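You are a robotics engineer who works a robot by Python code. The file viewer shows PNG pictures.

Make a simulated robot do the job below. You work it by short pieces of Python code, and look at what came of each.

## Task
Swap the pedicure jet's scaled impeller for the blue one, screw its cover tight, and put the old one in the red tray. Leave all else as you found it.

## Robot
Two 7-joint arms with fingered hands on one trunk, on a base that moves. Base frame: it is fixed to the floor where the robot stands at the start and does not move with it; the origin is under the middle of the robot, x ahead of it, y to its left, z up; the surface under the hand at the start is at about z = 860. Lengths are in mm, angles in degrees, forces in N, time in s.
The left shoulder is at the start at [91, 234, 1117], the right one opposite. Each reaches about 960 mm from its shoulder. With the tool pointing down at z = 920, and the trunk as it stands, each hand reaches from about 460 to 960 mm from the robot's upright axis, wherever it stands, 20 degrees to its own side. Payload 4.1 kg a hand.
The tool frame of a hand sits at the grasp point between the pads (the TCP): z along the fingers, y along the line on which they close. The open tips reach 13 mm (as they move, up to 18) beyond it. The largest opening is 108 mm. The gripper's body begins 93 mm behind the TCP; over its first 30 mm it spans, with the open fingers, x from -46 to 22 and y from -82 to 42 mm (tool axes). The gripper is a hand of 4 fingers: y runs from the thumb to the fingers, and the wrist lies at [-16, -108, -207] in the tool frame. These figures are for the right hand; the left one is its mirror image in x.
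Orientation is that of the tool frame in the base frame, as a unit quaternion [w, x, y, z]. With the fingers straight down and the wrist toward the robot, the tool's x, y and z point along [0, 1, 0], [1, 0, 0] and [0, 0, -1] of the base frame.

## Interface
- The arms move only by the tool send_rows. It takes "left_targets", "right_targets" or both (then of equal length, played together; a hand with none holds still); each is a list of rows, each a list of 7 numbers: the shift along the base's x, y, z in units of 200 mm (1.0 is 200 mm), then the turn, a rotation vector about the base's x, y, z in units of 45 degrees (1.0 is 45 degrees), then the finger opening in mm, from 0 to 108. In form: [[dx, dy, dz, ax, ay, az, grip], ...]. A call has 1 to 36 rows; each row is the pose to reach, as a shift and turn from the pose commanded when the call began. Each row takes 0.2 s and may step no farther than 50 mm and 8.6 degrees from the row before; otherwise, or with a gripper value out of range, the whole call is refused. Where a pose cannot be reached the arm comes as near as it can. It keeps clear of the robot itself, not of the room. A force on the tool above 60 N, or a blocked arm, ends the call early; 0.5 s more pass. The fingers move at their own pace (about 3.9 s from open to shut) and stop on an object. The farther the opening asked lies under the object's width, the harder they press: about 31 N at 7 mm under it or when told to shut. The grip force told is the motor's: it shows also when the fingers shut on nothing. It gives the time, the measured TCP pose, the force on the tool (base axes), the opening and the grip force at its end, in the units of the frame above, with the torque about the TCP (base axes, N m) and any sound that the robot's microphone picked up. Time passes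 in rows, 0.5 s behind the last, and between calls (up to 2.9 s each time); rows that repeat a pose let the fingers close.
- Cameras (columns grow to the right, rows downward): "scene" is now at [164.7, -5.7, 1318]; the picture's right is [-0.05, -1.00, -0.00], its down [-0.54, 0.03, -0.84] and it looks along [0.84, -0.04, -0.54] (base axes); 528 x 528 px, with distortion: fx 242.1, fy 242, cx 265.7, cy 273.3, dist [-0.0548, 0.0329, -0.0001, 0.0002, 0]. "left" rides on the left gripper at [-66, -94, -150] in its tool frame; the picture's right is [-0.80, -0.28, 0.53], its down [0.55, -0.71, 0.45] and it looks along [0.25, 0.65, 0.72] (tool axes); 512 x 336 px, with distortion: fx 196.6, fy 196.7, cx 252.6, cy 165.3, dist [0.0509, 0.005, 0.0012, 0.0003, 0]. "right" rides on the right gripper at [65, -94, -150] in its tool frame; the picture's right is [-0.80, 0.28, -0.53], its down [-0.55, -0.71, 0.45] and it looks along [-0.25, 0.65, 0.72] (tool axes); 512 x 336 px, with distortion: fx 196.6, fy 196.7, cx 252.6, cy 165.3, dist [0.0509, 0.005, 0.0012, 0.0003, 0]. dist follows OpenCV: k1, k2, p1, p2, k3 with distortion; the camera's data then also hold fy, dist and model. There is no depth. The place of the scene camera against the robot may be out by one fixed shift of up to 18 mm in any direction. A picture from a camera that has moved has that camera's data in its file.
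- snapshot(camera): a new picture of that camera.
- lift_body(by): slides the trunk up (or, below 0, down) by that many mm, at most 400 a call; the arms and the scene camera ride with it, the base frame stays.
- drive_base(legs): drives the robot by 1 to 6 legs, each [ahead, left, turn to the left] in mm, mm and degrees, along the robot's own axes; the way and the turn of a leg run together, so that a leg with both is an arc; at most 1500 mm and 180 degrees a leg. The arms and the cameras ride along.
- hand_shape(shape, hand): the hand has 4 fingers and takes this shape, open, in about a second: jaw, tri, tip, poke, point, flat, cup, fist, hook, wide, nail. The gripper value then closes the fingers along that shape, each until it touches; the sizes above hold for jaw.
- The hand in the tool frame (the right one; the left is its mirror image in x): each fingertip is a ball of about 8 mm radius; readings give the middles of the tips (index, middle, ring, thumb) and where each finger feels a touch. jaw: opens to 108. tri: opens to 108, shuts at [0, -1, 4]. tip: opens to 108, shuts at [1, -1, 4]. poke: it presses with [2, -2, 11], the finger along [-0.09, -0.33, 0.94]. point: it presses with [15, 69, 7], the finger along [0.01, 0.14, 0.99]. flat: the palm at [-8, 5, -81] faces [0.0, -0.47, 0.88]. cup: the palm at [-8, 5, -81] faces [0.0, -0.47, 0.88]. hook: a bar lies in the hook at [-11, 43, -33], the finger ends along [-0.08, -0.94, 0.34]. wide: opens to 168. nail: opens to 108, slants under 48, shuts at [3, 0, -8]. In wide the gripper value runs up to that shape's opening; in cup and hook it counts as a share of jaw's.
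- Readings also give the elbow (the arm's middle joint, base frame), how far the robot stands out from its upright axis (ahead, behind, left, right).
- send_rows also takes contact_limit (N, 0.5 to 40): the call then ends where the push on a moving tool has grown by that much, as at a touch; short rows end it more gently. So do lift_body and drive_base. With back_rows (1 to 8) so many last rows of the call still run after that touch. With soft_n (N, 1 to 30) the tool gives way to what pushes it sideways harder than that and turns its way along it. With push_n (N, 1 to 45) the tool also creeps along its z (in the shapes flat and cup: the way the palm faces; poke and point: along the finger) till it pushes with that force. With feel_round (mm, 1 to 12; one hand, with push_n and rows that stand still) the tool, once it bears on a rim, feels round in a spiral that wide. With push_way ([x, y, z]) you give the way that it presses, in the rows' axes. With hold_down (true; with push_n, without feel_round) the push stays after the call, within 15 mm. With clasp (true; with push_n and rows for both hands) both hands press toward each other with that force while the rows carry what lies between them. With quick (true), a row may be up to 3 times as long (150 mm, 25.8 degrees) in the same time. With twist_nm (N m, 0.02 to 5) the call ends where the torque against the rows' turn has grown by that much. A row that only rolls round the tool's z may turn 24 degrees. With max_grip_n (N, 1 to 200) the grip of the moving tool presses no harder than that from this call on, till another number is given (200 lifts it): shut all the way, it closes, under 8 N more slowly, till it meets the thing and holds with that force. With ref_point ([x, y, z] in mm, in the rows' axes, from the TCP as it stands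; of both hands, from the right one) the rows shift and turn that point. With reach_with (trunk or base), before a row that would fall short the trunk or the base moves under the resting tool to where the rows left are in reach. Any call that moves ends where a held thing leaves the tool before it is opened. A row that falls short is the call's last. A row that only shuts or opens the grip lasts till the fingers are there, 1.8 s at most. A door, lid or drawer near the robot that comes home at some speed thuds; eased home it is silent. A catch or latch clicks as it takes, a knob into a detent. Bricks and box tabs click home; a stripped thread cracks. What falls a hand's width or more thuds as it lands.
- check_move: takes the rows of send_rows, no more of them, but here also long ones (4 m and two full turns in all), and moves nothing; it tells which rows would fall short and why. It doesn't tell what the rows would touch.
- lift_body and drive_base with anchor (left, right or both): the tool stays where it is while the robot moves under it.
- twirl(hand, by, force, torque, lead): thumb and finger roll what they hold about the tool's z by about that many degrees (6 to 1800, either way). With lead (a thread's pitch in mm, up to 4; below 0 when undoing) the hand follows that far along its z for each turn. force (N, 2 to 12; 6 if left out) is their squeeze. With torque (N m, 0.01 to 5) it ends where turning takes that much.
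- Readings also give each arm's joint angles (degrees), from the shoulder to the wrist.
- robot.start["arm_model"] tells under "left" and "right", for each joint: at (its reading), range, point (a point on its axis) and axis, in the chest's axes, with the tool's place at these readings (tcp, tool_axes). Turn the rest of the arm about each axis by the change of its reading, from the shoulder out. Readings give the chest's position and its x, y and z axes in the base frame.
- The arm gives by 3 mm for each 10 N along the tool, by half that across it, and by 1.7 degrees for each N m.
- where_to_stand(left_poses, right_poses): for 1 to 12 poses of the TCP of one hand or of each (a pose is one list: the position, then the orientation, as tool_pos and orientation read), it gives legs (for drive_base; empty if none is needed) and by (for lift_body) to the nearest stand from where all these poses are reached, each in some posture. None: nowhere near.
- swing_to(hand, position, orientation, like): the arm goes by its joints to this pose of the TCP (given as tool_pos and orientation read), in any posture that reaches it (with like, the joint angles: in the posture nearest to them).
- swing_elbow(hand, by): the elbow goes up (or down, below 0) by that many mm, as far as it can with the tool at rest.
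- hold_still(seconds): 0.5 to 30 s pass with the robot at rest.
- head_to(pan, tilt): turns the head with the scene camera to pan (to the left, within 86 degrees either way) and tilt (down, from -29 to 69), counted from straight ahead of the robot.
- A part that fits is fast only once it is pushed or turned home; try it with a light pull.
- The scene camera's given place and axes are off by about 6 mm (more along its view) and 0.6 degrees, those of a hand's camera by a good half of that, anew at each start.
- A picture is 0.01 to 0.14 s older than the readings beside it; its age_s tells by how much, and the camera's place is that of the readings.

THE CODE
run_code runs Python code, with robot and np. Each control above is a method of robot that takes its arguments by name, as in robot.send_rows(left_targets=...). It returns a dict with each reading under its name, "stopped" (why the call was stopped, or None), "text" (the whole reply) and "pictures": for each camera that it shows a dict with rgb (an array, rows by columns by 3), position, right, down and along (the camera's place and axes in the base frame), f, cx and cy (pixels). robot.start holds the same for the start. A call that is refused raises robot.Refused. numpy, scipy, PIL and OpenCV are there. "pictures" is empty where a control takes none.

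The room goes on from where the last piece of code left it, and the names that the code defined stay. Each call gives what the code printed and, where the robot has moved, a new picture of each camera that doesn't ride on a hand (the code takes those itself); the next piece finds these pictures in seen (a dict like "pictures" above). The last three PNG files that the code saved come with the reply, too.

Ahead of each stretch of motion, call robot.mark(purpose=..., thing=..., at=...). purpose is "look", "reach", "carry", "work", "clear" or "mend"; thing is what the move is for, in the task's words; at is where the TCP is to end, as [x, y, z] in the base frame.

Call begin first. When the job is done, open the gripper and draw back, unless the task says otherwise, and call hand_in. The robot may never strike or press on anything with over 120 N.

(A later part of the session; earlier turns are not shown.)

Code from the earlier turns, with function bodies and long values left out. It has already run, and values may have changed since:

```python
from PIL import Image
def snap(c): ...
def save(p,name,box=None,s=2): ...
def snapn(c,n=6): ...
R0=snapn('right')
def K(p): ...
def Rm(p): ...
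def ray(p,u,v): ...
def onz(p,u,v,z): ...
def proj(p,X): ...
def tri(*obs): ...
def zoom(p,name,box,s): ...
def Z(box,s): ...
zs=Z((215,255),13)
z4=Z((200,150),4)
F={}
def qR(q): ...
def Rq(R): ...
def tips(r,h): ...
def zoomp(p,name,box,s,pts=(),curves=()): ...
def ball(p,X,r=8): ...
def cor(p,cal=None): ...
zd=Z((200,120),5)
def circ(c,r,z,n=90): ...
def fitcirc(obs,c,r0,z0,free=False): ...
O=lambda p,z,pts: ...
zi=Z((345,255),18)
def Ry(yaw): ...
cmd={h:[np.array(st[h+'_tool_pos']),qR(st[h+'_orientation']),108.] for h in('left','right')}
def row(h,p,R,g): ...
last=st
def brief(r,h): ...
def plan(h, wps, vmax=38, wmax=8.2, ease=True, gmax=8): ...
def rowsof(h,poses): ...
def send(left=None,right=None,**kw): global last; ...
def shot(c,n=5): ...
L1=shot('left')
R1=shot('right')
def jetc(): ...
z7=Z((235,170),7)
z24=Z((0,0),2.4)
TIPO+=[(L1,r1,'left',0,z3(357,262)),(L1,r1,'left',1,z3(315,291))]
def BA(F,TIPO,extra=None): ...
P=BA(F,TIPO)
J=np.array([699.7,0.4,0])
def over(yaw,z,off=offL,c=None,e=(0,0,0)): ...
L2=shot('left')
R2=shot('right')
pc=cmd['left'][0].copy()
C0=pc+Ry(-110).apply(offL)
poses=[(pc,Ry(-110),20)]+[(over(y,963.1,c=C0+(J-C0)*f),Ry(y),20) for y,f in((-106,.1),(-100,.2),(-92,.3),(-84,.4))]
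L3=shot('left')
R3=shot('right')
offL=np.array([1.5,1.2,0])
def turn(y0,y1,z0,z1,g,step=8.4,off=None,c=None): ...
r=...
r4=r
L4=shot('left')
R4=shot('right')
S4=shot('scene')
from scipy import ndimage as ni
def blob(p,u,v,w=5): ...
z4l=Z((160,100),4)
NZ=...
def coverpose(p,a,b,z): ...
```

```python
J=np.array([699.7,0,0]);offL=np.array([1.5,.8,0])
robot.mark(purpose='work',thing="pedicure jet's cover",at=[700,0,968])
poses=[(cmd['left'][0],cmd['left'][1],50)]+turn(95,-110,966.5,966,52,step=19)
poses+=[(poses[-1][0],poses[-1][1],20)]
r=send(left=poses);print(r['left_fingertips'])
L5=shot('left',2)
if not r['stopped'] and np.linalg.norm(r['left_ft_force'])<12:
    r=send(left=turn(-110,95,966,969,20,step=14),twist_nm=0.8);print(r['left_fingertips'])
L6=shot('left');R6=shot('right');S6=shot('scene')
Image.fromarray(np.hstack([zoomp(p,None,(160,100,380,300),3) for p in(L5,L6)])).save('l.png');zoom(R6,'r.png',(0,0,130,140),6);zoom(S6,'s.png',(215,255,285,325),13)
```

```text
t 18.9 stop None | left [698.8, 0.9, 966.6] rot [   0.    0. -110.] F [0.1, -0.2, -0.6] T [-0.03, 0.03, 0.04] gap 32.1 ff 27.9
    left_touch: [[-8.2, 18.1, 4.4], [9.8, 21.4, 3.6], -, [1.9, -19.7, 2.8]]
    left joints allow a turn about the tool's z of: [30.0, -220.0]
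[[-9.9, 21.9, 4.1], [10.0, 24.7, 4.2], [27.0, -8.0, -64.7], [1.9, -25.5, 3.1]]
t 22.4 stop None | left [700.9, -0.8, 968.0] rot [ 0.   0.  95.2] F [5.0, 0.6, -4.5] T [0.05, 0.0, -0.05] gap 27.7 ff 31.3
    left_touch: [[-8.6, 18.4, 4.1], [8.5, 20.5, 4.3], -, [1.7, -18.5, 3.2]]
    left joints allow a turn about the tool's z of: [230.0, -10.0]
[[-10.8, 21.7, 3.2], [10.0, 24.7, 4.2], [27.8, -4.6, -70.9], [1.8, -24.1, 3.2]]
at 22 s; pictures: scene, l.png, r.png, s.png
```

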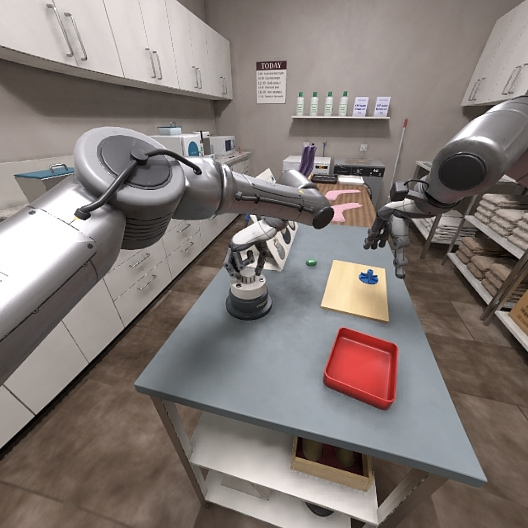

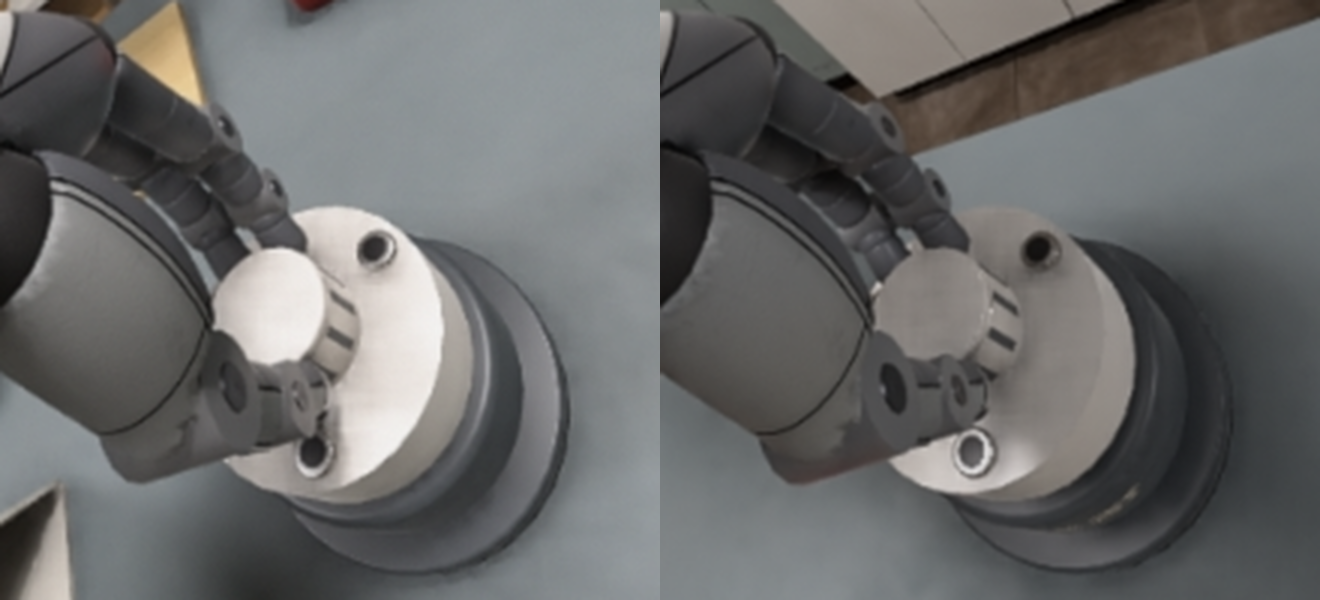

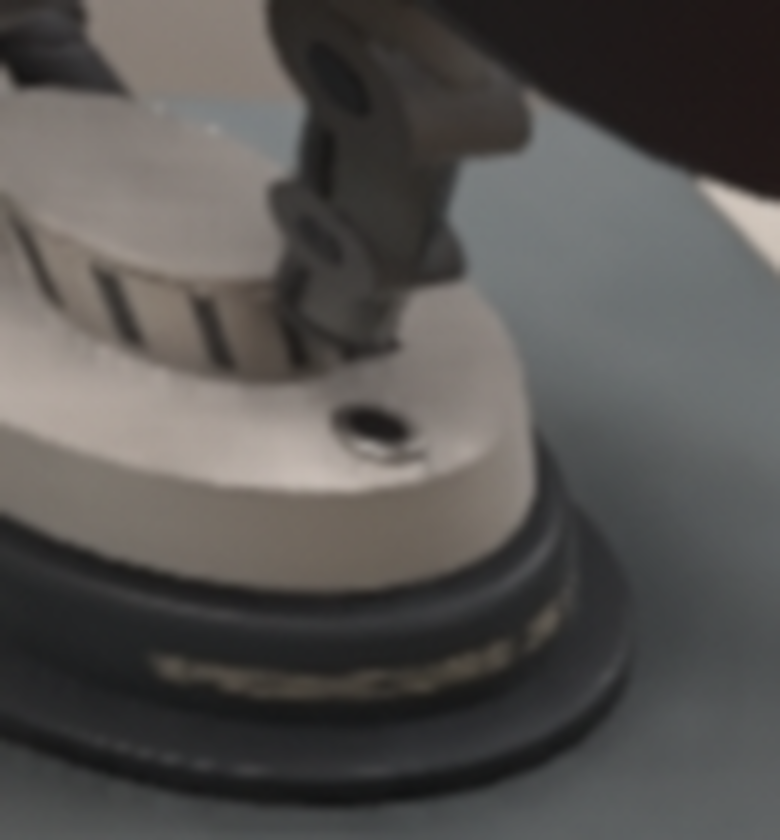

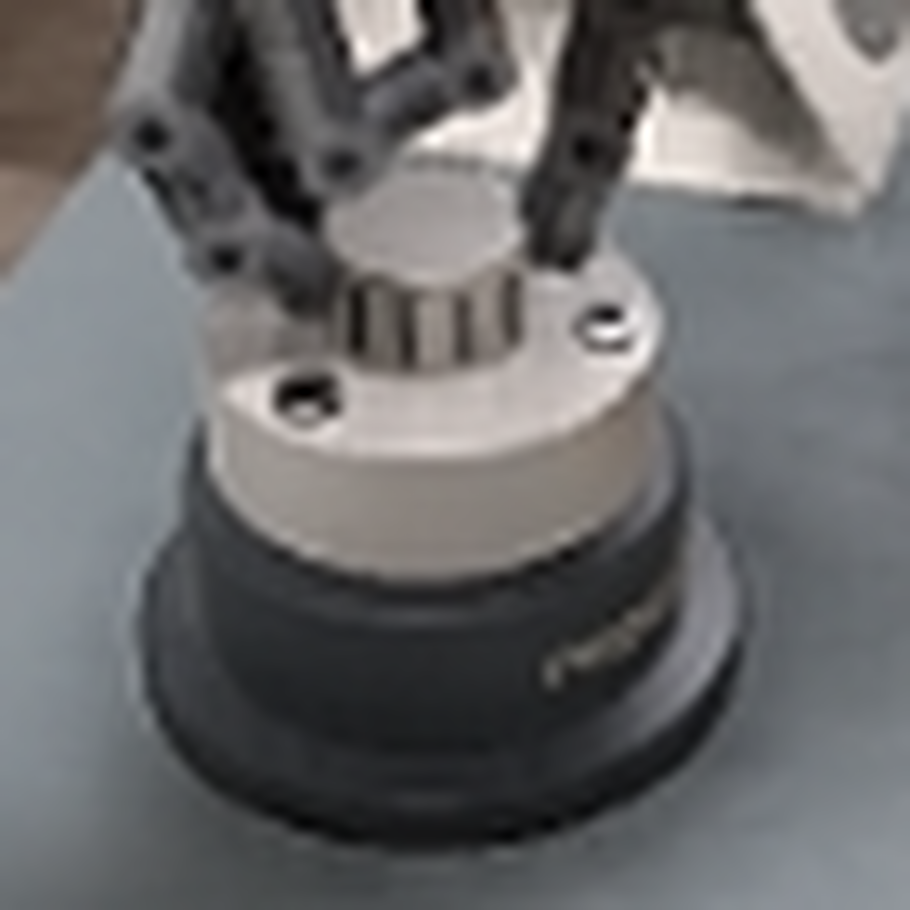

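```python
offL=np.array([2.4,.6,0])
robot.mark(purpose='work',thing="pedicure jet's cover",at=[702,0,977])
r=send(left=[(over(95,z),Ry(95),20) for z in(970.5,972,974,977)],contact_limit=4);print(r['left_fingertips'],r['left_joint angles'],r['left_elbow'])
R7=shot('right');zoom(R7,'r.png',(0,0,130,140),6)
```

```text
t 23.5 stop stopped in row 3 (left hand): the force on the tool changed by as much as was asked; the commanded pose now lies on the row's line, as far along as the tool got | left [700.9, -0.7, 967.9] rot [-0.1 -0.1 95. ] F [3.6, 1.4, -2.7] T [-0.01, -0.02, -0.06] gap 27.6 ff 31.0
    left_touch: [[-8.8, 17.6, 4.7], [8.4, 20.3, 4.0], -, [2.0, -18.9, 2.7]]
    left joints allow a turn about the tool's z of: [230.0, -20.0]
    stopped in row 3 (left hand): the force on the tool changed by as much as was asked; the commanded pose now lies on the row's line, as far along as the tool got
[[-10.8, 21.7, 3.2], [10.0, 24.7, 4.2], [27.8, -4.6, -70.9], [2.6, -24.1, 3.2]] [113.2, 11.2, -107.0, 57.7, 112.0, -105.3, 153.2] [441.5, 121.3, 1243.7]
at 24 s; pictures: scene, r.png
```

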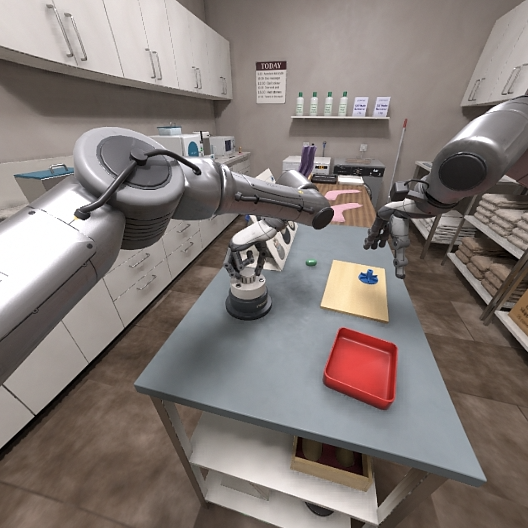

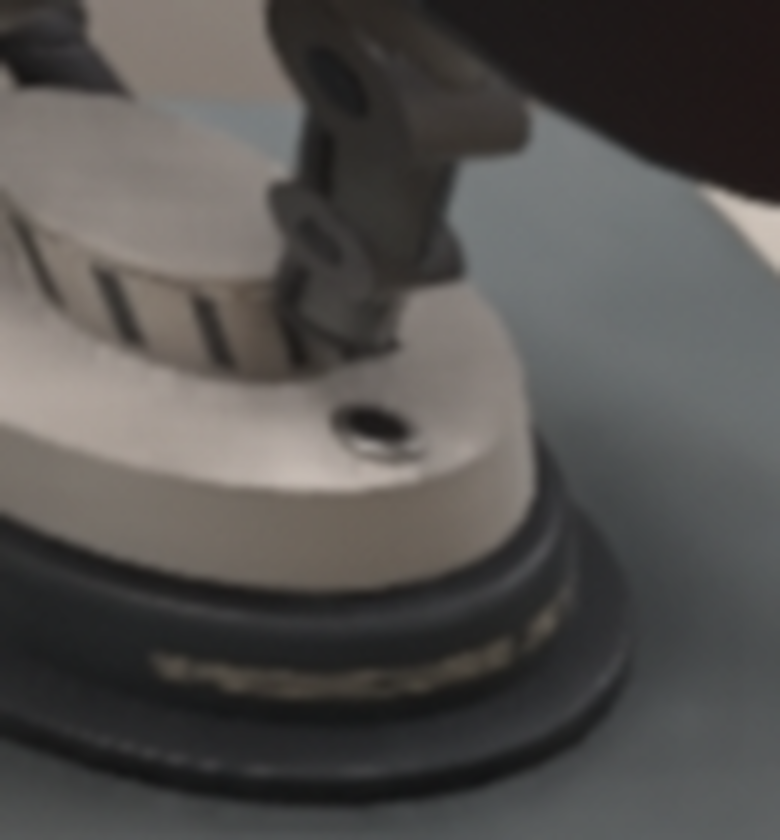

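```python
cmd['left']=[np.array([701.8,-.5,968.5]),Ry(95),20]
offL=np.array([1.9,.8,0])
robot.mark(purpose='work',thing="pedicure jet's cover",at=[701,0,971])
poses=[(cmd['left'][0],cmd['left'][1],50)]+turn(95,-110,968.5,967.5,52,step=19)
poses+=[(poses[-1][0],poses[-1][1],20)]
r=send(left=poses);print(r['left_fingertips'],cmd['left'][0])
L5=shot('left',2)
offL=np.array([2.2,.7,0])
ps=turn(-110,85,967.8,971,20,step=14)
ck=robot.check_move(left_targets=rowsof('left',ps));print(ck['text'])
if not r['stopped'] and np.linalg.norm(r['left_ft_force'])<12 and 'row' not in str(ck.get('left hand would fall short','')).replace('no row',''):
    r=send(left=ps,twist_nm=0.8);print(r['left_fingertips'],r['left_joint angles'],r['left_elbow'],cmd['left'][0])
L6=shot('left');R6=shot('right');S6=shot('scene')
Image.fromarray(np.hstack([zoomp(p,None,(160,100,380,300),3) for p in(L5,L6)])).save('l.png');zoom(R6,'r.png',(0,0,130,140),6);zoom(S6,'s.png',(215,255,285,325),13)
```

```text
t 29.5 stop None | left [695.8, 1.0, 967.4] rot [  -0.5   -0.1 -110. ] F [2.2, 0.5, 0.7] T [0.07, -0.03, -0.01] gap 30.9 ff 31.2
    left_touch: [[-6.7, 16.9, 3.5], [7.8, 20.0, 3.5], -, [0.8, -20.0, 3.1]]
    left joints allow a turn about the tool's z of: [30.0, -220.0]
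[[-9.8, 20.8, 3.4], [10.0, 24.7, 4.2], [27.3, -8.4, -64.6], [2.5, -25.7, 3.6]] [698.2   1.4 967.5]
every row is in reach
left fingertips at the last pose, as now bent (base frame): [[712.0, 19.0, 969.0], [692.0, 25.0, 968.0], [672.0, -7.0, 1037.0], [696.0, -27.0, 969.0]]
t 33.0 stop None | left [703.0, -1.7, 971.2] rot [ 0.   0.  85.1] F [8.6, -0.6, -3.9] T [0.02, -0.06, -0.09] gap 29.1 ff 30.7
    left_touch: [[-7.6, 18.6, 5.3], [7.3, 21.7, 4.2], -, [0.7, -20.1, 3.5]]
    left joints allow a turn about the tool's z of: [220.0, -30.0]
[[-11.7, 21.1, 3.8], [8.8, 25.9, 4.3], [26.6, -3.8, -70.2], [2.1, -24.8, 2.5]] [114.5, 14.4, -107.0, 65.8, 108.0, -100.9, 148.5] [440.7, 139.4, 1258.4] [701.8  -0.9 971. ]
at 33 s; pictures: scene, l.png, r.png, s.png
```

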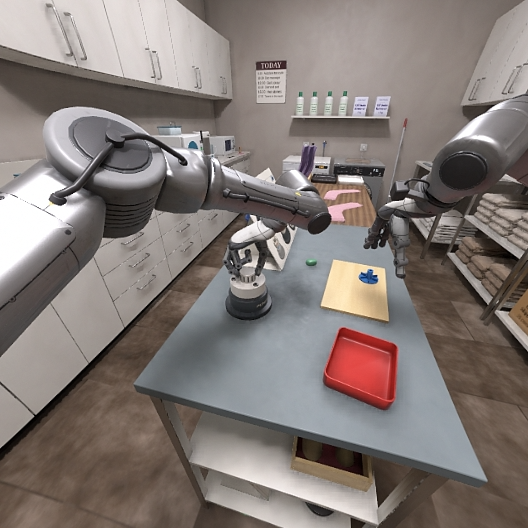

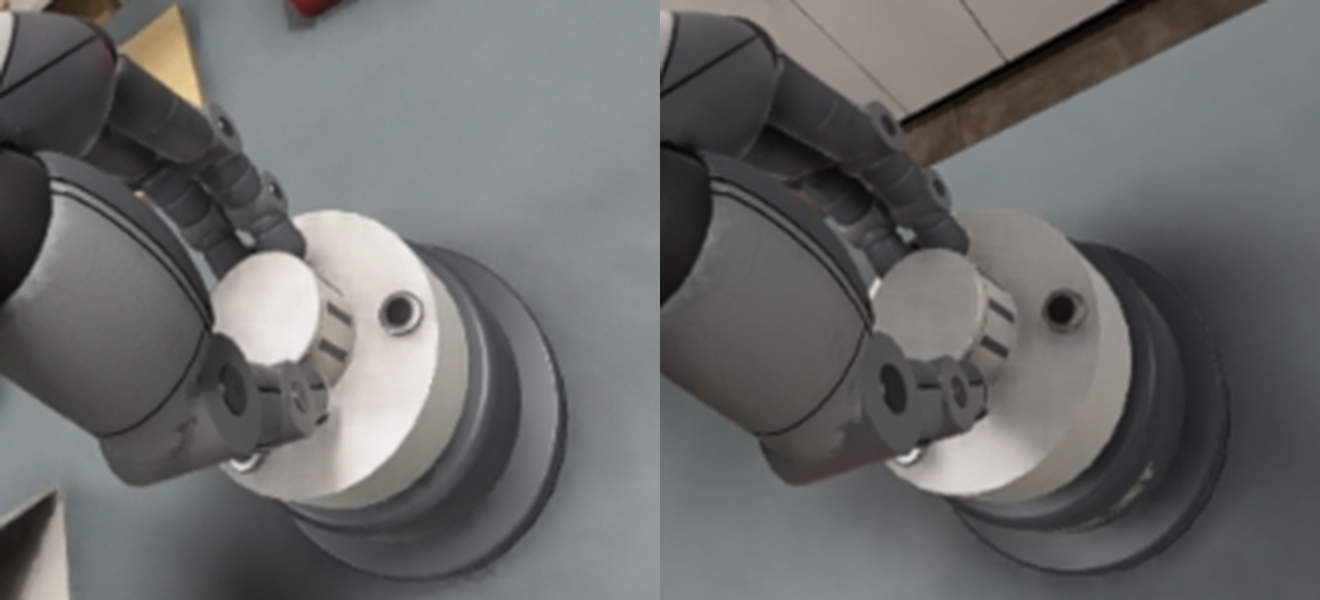

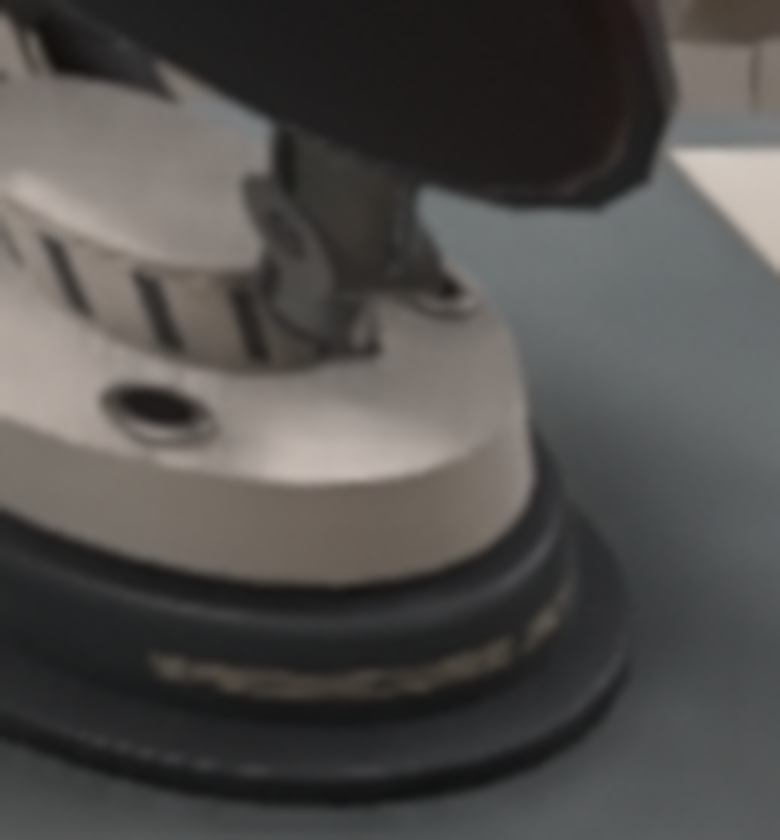

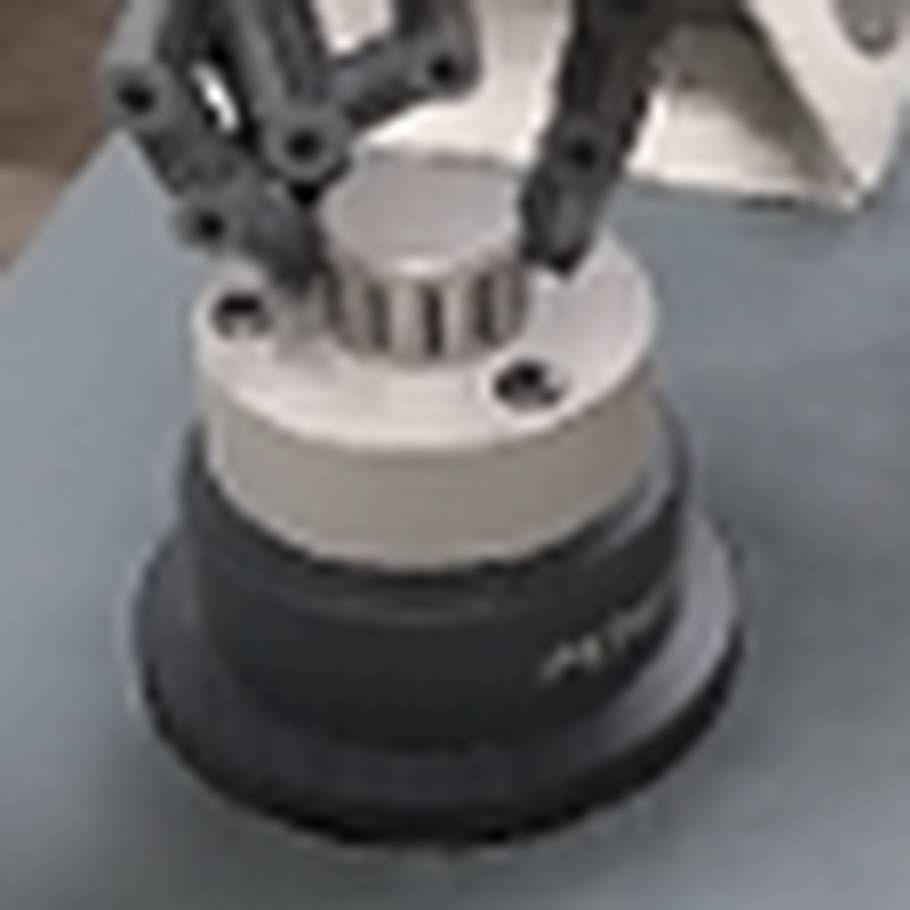

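```python
offL=np.array([3.9,.7,0])
robot.mark(purpose='work',thing="pedicure jet's cover",at=[703,-1,979])
r=send(left=[(over(85,z),Ry(85),20) for z in(971.5,973,975.5,979)],contact_limit=6);print(r['left_fingertips'],r['left_joint angles'],r['left_elbow'])
R7=shot('right');zoom(R7,'r.png',(0,0,130,140),6)
```

```text
t 34.4 stop stopped in row 4 (left hand): the force on the tool changed by as much as was asked; the commanded pose now lies on the row's line, as far along as the tool got | left [702.9, -1.3, 971.2] rot [ 0.  -0.2 84.8] F [9.2, 0.6, -2.6] T [0.01, -0.05, -0.03] gap 29.0 ff 31.4
    left_touch: [[-7.9, 18.2, 4.2], [8.5, 20.5, 3.8], -, [1.3, -20.2, 3.8]]
    left joints allow a turn about the tool's z of: [220.0, -30.0]
    stopped in row 4 (left hand): the force on the tool changed by as much as was asked; the commanded pose now lies on the row's line, as far along as the tool got
[[-9.5, 21.1, 3.5], [10.6, 25.6, 4.4], [26.6, -3.8, -70.2], [2.1, -24.8, 2.5]] [114.5, 14.5, -106.8, 66.1, 107.7, -100.9, 148.8] [438.9, 140.4, 1255.4]
at 34 s; pictures: scene, r.png
```

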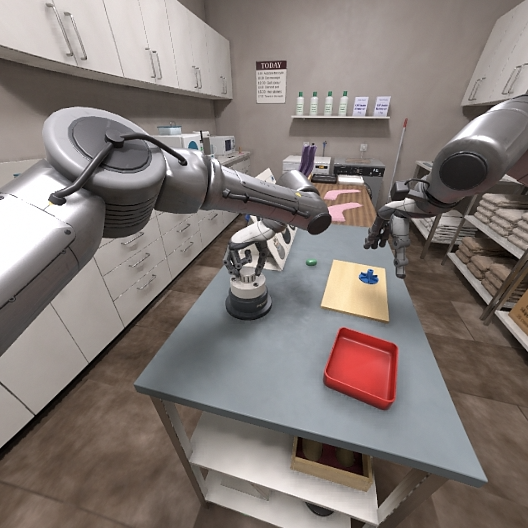

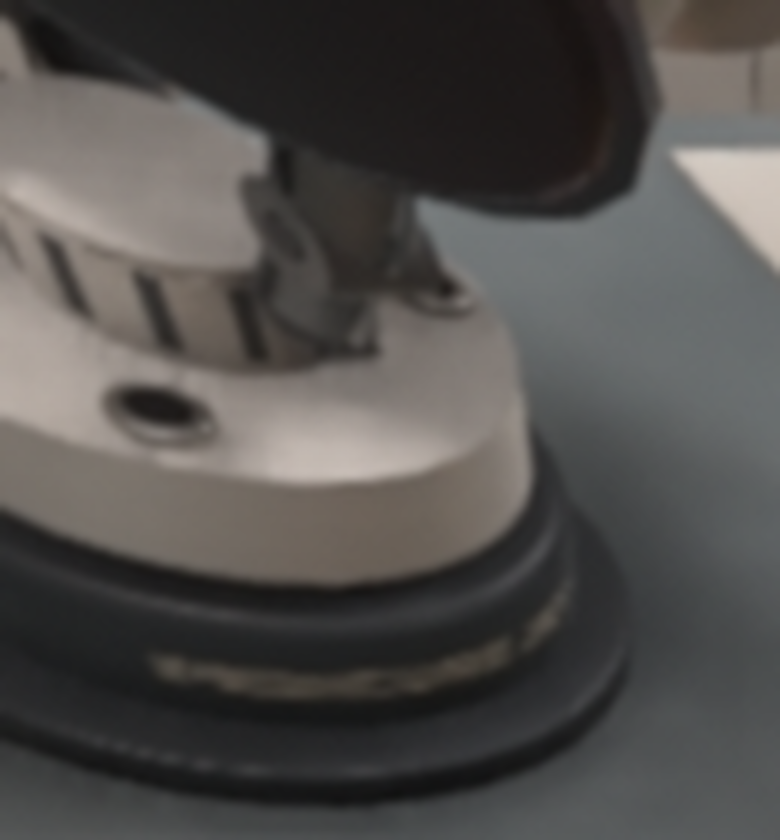

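```python
cmd['left']=[np.array([702.3,-1,971.2]),Ry(85),20]
Jv=J.copy();J=np.array([700.9,0,0]);offL=np.array([2.3,.7,0])
robot.mark(purpose='work',thing="pedicure jet's cover",at=[703,-1,974])
poses=[(cmd['left'][0],cmd['left'][1],50)]+turn(85,-115,970.5,969.3,52,step=19)
poses+=[(poses[-1][0],poses[-1][1],20)]
r=send(left=poses);print(r['left_fingertips'],cmd['left'][0])
L5=shot('left',2)
ps=turn(-115,60,970.5,973.5,20,step=14)
if not r['stopped'] and np.linalg.norm(r['left_ft_force'])<12:
    r=send(left=ps,twist_nm=0.8);print(r['left_fingertips'],r['left_joint angles'],r['left_elbow'],cmd['left'][0])
L6=shot('left');R6=shot('right');S6=shot('scene')
Image.fromarray(np.hstack([zoomp(p,None,(160,100,380,300),3) for p in(L5,L6)])).save('l.png');zoom(R6,'r.png',(0,0,130,140),6);zoom(S6,'s.png',(215,255,285,325),13)
```

```text
t 40.6 stop None | left [695.6, 3.6, 968.1] rot [  -0.1   -0.1 -115.1] F [0.3, 3.7, -0.7] T [0.01, 0.01, 0.04] gap 31.8 ff 31.3
    left_touch: [[-6.4, 17.8, 4.5], [9.1, 19.9, 5.0], -, [3.0, -19.6, 2.1]]
    left joints allow a turn about the tool's z of: [30.0, -230.0]
[[-9.5, 21.1, 3.5], [9.9, 24.6, 4.9], [27.1, -6.8, -64.5], [2.1, -24.8, 2.5]] [699.1   1.6 969.3]
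t 43.9 stop None | left [699.9, -1.5, 973.8] rot [-0.1  0.1 60.1] F [1.0, 0.5, 0.0] T [0.03, -0.05, 0.02] gap 29.8 ff 22.0
    left_touch: [[-6.1, 19.1, 5.0], [8.7, 21.1, 3.8], -, [3.0, -19.0, 2.8]]
    left joints allow a turn about the tool's z of: [200.0, -50.0]
[[-9.5, 21.1, 3.5], [9.9, 24.6, 4.9], [27.1, -3.6, -70.4], [2.3, -24.0, 2.8]] [116.9, 21.8, -107.8, 82.7, 97.4, -88.9, 136.4] [434.0, 181.0, 1285.8] [702.5  -1.8 973.5]
at 44 s; pictures: scene, l.png, r.png, s.png
```

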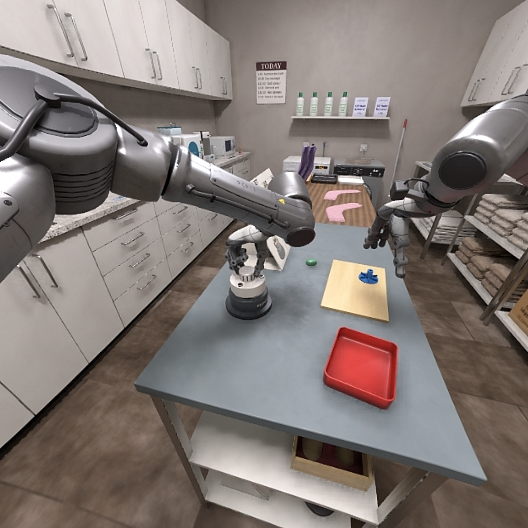

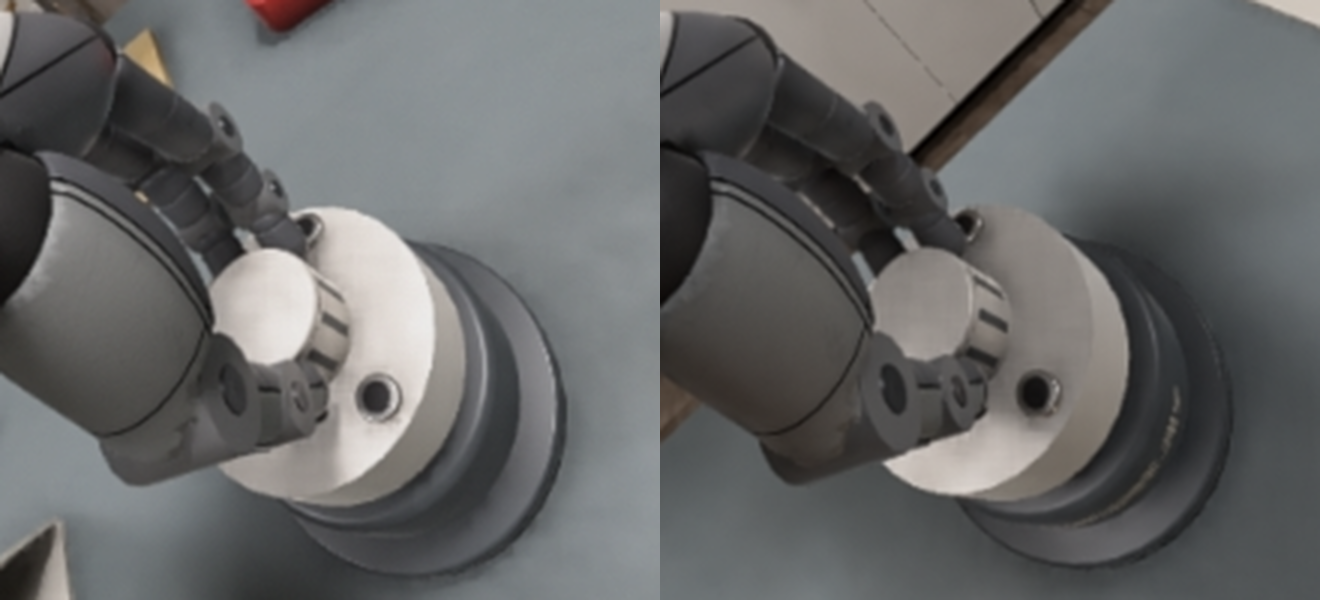

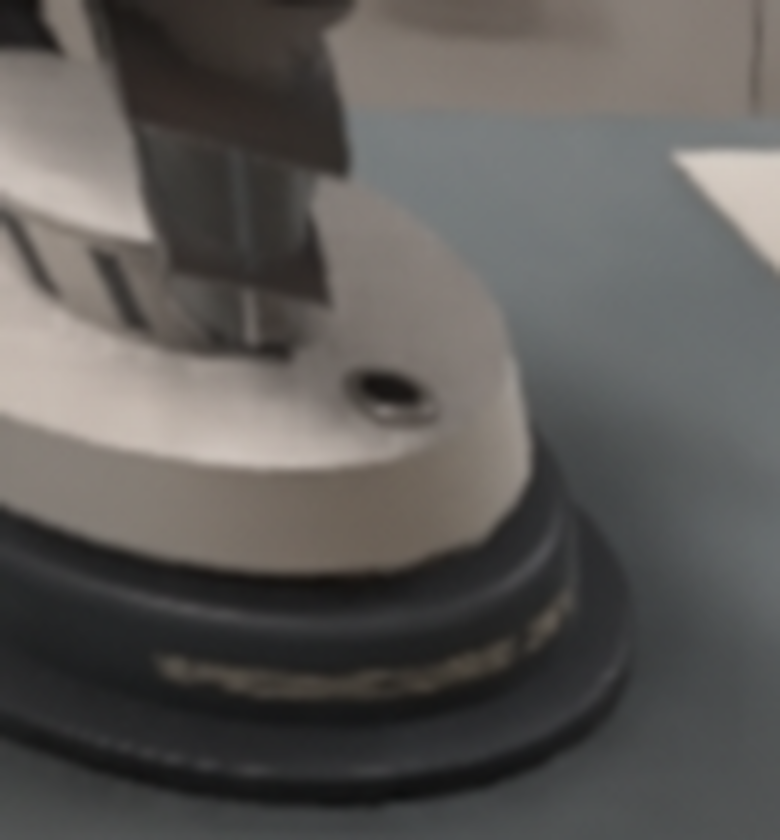

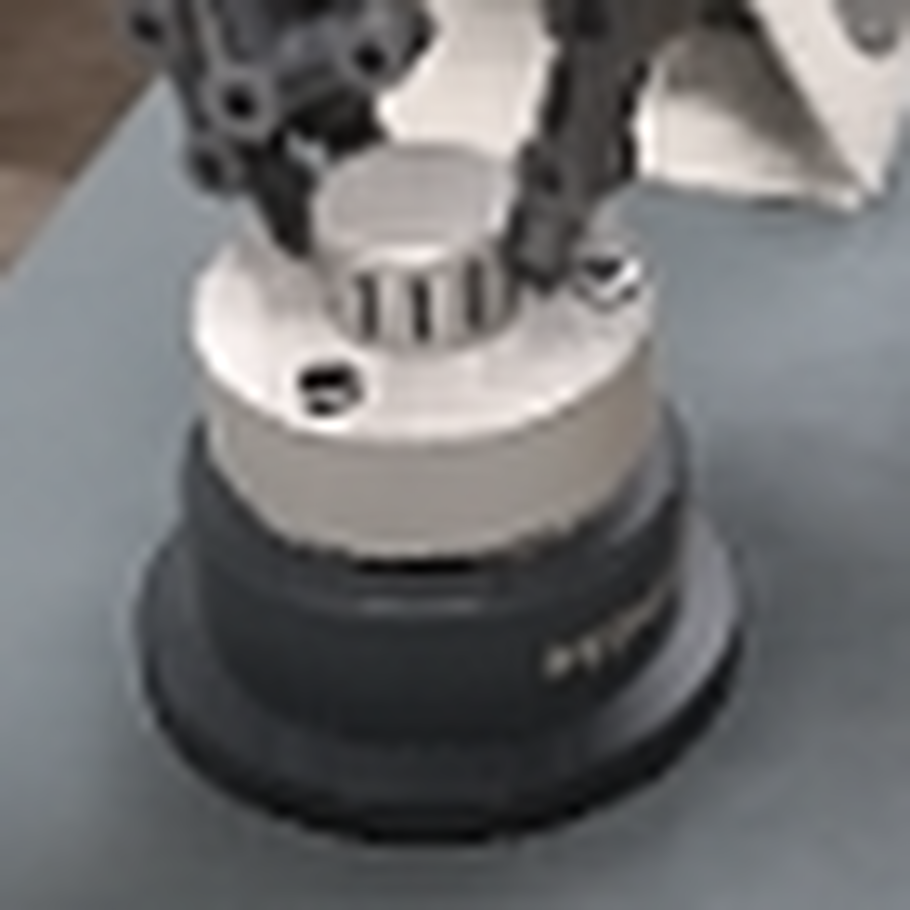

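```python
coverfree=(last,L6,cmd['left'][0].copy())
robot.mark(purpose='carry',thing="pedicure jet's cover",at=[680,200,1040])
p=cmd['left'][0].copy()
r=send(left=[(p+[0,0,dz],Ry(60),20) for dz in(3,7,12,17)],contact_limit=6)
if not r['stopped']:
    r=send(left=plan('left',[(p+[0,0,58],Ry(60),20),([680,200,1040],Ry(0),20)],vmax=28))
print(r['left_fingertips'],r['left_joint angles'],r['left_elbow'])
L8=shot('left');R8=shot('right');S8=shot('scene')
zoom(L8,'l.png',(200,40,512,300),3.5);zoom(R8,'r.png',(0,0,130,140),6);zoom(S8,'s.png',(215,255,285,325),13)
```

```text
t 45.1 stop None | left [700.1, -1.7, 990.3] rot [ 0.2  0.3 60.1] F [-0.2, 0.1, -1.4] T [-0.01, -0.02, 0.03] gap 31.2 ff 31.1
    left_touch: [[-6.9, 17.3, 3.7], [8.8, 20.7, 3.4], -, [2.4, -20.3, 3.0]]
    left joints allow a turn about the tool's z of: [200.0, -50.0]
t 47.6 stop None | left [677.9, 202.2, 1039.7] rot [ 0.2 -0.3  0. ] F [0.1, -0.3, -0.3] T [-0.02, 0.01, -0.02] gap 29.7 ff 31.2
    left_touch: [[-7.0, 17.9, 3.5], [8.9, 20.9, 3.8], -, [2.9, -20.2, 3.4]]
    left joints allow a turn about the tool's z of: [150.0, -150.0]
[[-9.5, 21.1, 3.5], [9.9, 24.6, 4.9], [27.1, -3.6, -70.4], [1.6, -25.3, 3.8]] [115.9, 68.0, -108.7, 116.4, 74.1, -56.0, 79.0] [332.6, 464.2, 1312.3]
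at 48 s; pictures: scene, l.png, r.png, s.png
```

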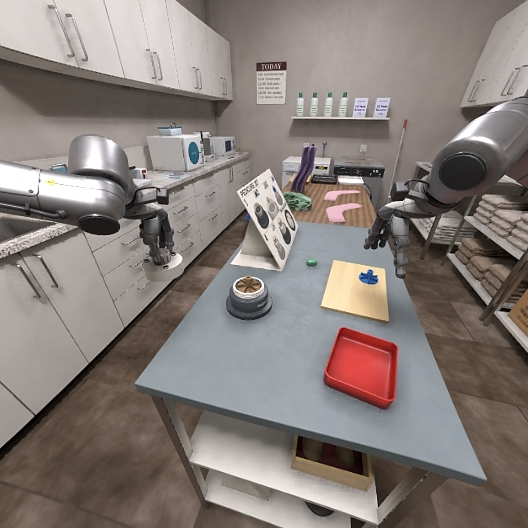

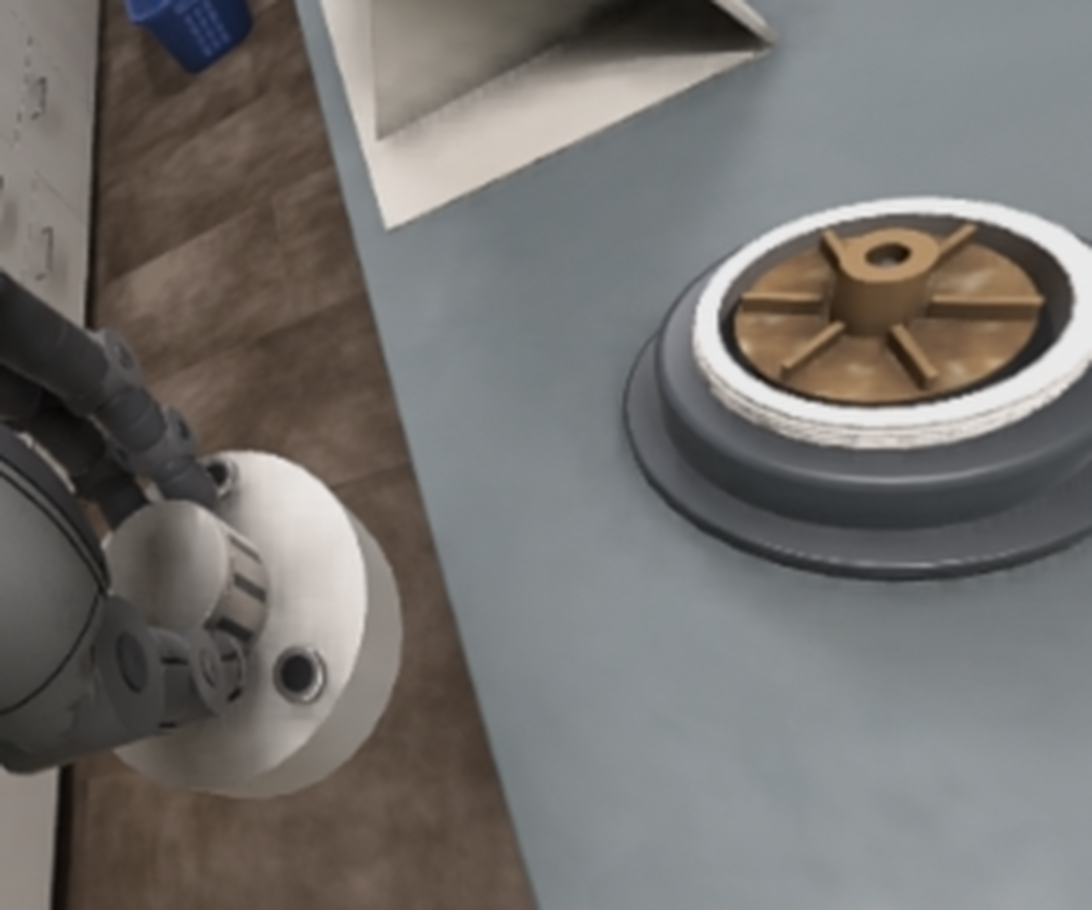

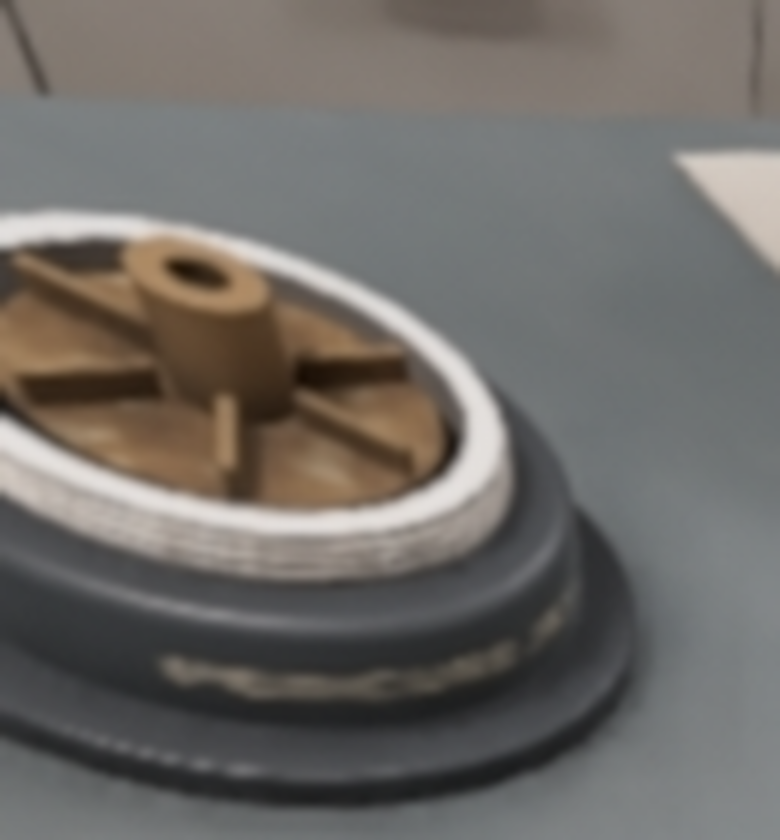

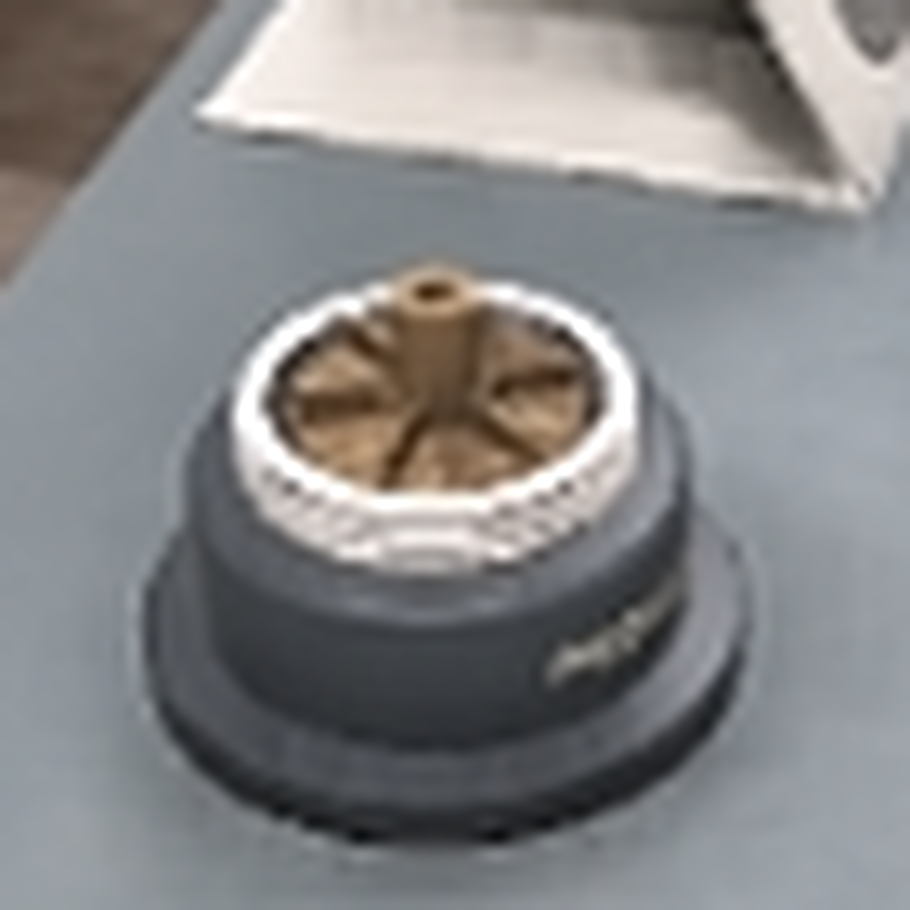

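```python
zl8=Z((200,40),3.5);zr8=Z((0,0),6)
F['hub']=[(L8,*zl8(887,255)),(R8,*zr8(197,274)),(S8,*zs(434,290))]
F['cardR']+=[(L8,*zl8(776,41))];F['cardL']+=[(L8,*zl8(387,231)),(R8,*zr8(674,154))]
def extra(P,cal):
    j=(P['nozA']+P['nozB']+P['nozC'])/3;return (P['hub']-j)[:2]/.5
P=BA(F,TIPO,extra);Jv=P['hub'].copy()
print('hubtop',fitcirc(O(L8,zl8,[(837,258),(940,252),(880,281)])+O(R8,zr8,[(124,255),(272,297),(215,313)])+O(S8,zs,[(392,290),(478,290)]),Jv,9,940))
print('vane tips',fitcirc(O(L8,zl8,[(742,298),(1043,300),(929,377),(783,367),(973,227),(826,232)])+O(R8,zr8,[(17,257),(20,372),(228,470),(409,456),(400,348)]),Jv,30,925))
print('vane root',fitcirc(O(L8,zl8,[(826,297),(932,299),(897,329),(840,325)])+O(R8,zr8,[(158,364),(226,395),(299,394)]),Jv,9,925))
print('disc',fitcirc(O(L8,zl8,[(735,320),(880,403),(1000,368),(1025,270)])+O(R8,zr8,[(445,435),(300,507),(100,453),(330,315)]),Jv,30,915))
print('neck out',fitcirc(O(L8,zl8,[(694,325),(930,197),(880,425),(790,226)])+O(R8,zr8,[(60,211),(508,445),(300,533),(380,305)]),Jv,42,925))
print('neck in',fitcirc(O(L8,zl8,[(719,320),(930,213),(880,406),(1075,290)])+O(R8,zr8,[(60,239),(466,430),(300,510)]),Jv,37,925))
Sc=cor(S8)
T=[onz(Sc,*z4(*q),895) for q in((570,708),(792,775),(770,1010),(497,890))];print(T,np.mean(T,0))
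print('tray rim',[tri((Sc,*z4(*a)),(cor(L1),*z24(*b))) for a,b in(((570,712),(614,188)),((788,778),(748,94)),((765,1003),(797,156)),((502,890),(634,256)))])
print('blue hub',tri((Sc,*zi(458,275)),(cor(R0),*zd(338,283))))
for z in (895,900,905): print(onz(Sc,*zi(458,275),z))
zoom(L3,'l.png',(170,70,260,140),10);zoom(R8,'r.png',(240,155,300,205),14);zoom(L8,'l2.png',(400,85,512,175),9)
```

```text
cost 15.024063557583222 68 {'scene': array([ 9.7,  9. ,  3.4, -0.4, -0.6,  0.2]), 'left': array([ 2. ,  1.5,  4.2, -0.1,  0.1,  0. ]), 'right': array([ 3.5, -2.8,  3.2,  0.1, -0.3, -0. ])} [ 0.4  0.9 -0.7]
[[-0.2, -0.0, -0.1], [0.3, -0.1, 0.1], [-0.1, 0.0, -0.1], [0.1, 0.0, 0.0], [0.3, -0.1, 0.2], [-0.4, 0.2, -0.2], [-0.0, -0.1, -0.0]]
nozA [671.7 -23.2 948.8] [0.7 0.8 1.8] [[-0.3, -0.4], [-0.4, 0.2], [0.1, -0.1], [0.1, -0.2]]
nozB [693.   36.8 948.8] [0.8 0.6 1.9] [[-0.1, -0.1], [0.0, -0.1], [0.0, -0.1]]
nozC [734.6 -12.  948.8] [1.1 0.7 1.9] [[-0.2, -0.2], [-0.3, 0.3]]
cardR [ 870.4 -112.   867.8] [2.  1.2 2.5] [[-0.1, -0.1], [-0.0, 0.0], [0.0, -0.2], [0.1, 0.4]]
cardL [924.9  71.  867.9] [2.4 0.9 2.7] [[-0.2, 0.1], [-0.4, 0.2], [-0.1, 0.0], [0.1, -0.1], [0.4, -0.1]]
green [ 912.6 -224.1  873.3] [2.6 1.7 2.7] [[-0.2, -0.2], [-0.2, 0.2], [-0.1, 0.1]]
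b1 [ 673.  -201.6  871.7] [1.4 1.3 2.5] [[-0.2, 0.0], [0.2, -0.0]]
b2 [ 935.1 -313.4  871.7] [3.4 2.1 2.5] [[-0.2, 0.1], [0.1, -0.2]]
b3 [ 604.7 -363.7  871.7] [1.2 2.  2.5] [[0.1, 0.5], [-0.4, -0.1], [0.1, 0.1]]
imp [ 810.2 -398.7  866.9] [6. 4. 6.] [[-0.2, -0.2], [0.4, 0.1]]
hub [699.6   0.4 956.8] [0.8 0.7 1.9] [[0.3, 0.7], [0.8, -0.5], [-0.3, -0.2]]
hubtop (array([  9.1, 956.3]), array([ 0.8,  0.2, -1.5,  0.3, -0.1,  1. , -1.2,  0.6]))
vane tips (array([ 29.9, 936. ]), array([ 0.4, -0.2, -1.3, -0.4,  0.4,  0.7,  0. , -0.3,  0.9,  0.7, -0.9]))
vane root (array([ 10.9, 936.1]), array([-0.2, -0. ,  0.4, -0.2,  0.1, -0.3,  0.2]))
disc (array([ 31.1, 928.6]), array([ 0.2,  0. , -0.4,  0. , -0.3,  0.6, -0.3,  0.2]))
neck out (array([ 41.2, 931.7]), array([ 0.7,  1.3, -1.1,  0.1,  0.7,  0.5,  0.3, -2.4]))
neck in (array([ 35.1, 932.3]), array([ 0.2,  0.7, -0.9,  0.3, -0.5, -0.6,  0.8]))
[array([ 567.1, -223.6,  895. ]), array([ 509.1, -331.9,  895. ]), array([ 380. , -253.8,  895. ]), array([ 446.8, -148.4,  895. ])] [ 475.8 -239.4  895. ]
tray rim [(array([ 537.2, -214.6,  941.7]), [array([ 4.2, -6.5]), array([8.6, 2.8])]), (array([ 427.1, -237.5,  952.2]), [array([-16.5,  15.3]), array([-18.4, -10.3])]), (array([ 390.4, -244.8,  848.6]), [array([-13.2,  10.1]), array([-13. ,  -5.1])]), (array([ 528. , -208.3,  851.8]), [array([ 12.5, -20.1]), array([24.8,  3.1])])]
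blue hub (array([ 761.2, -365.4,  931.8]), [array([-0.3, -0.1]), array([0.2, 0.4])])
[ 818.9 -400.3  895. ]
[ 811.  -395.6  900. ]
[ 803.1 -391.   905. ]
at 48 s; pictures: l.png, r.png, l2.png
```

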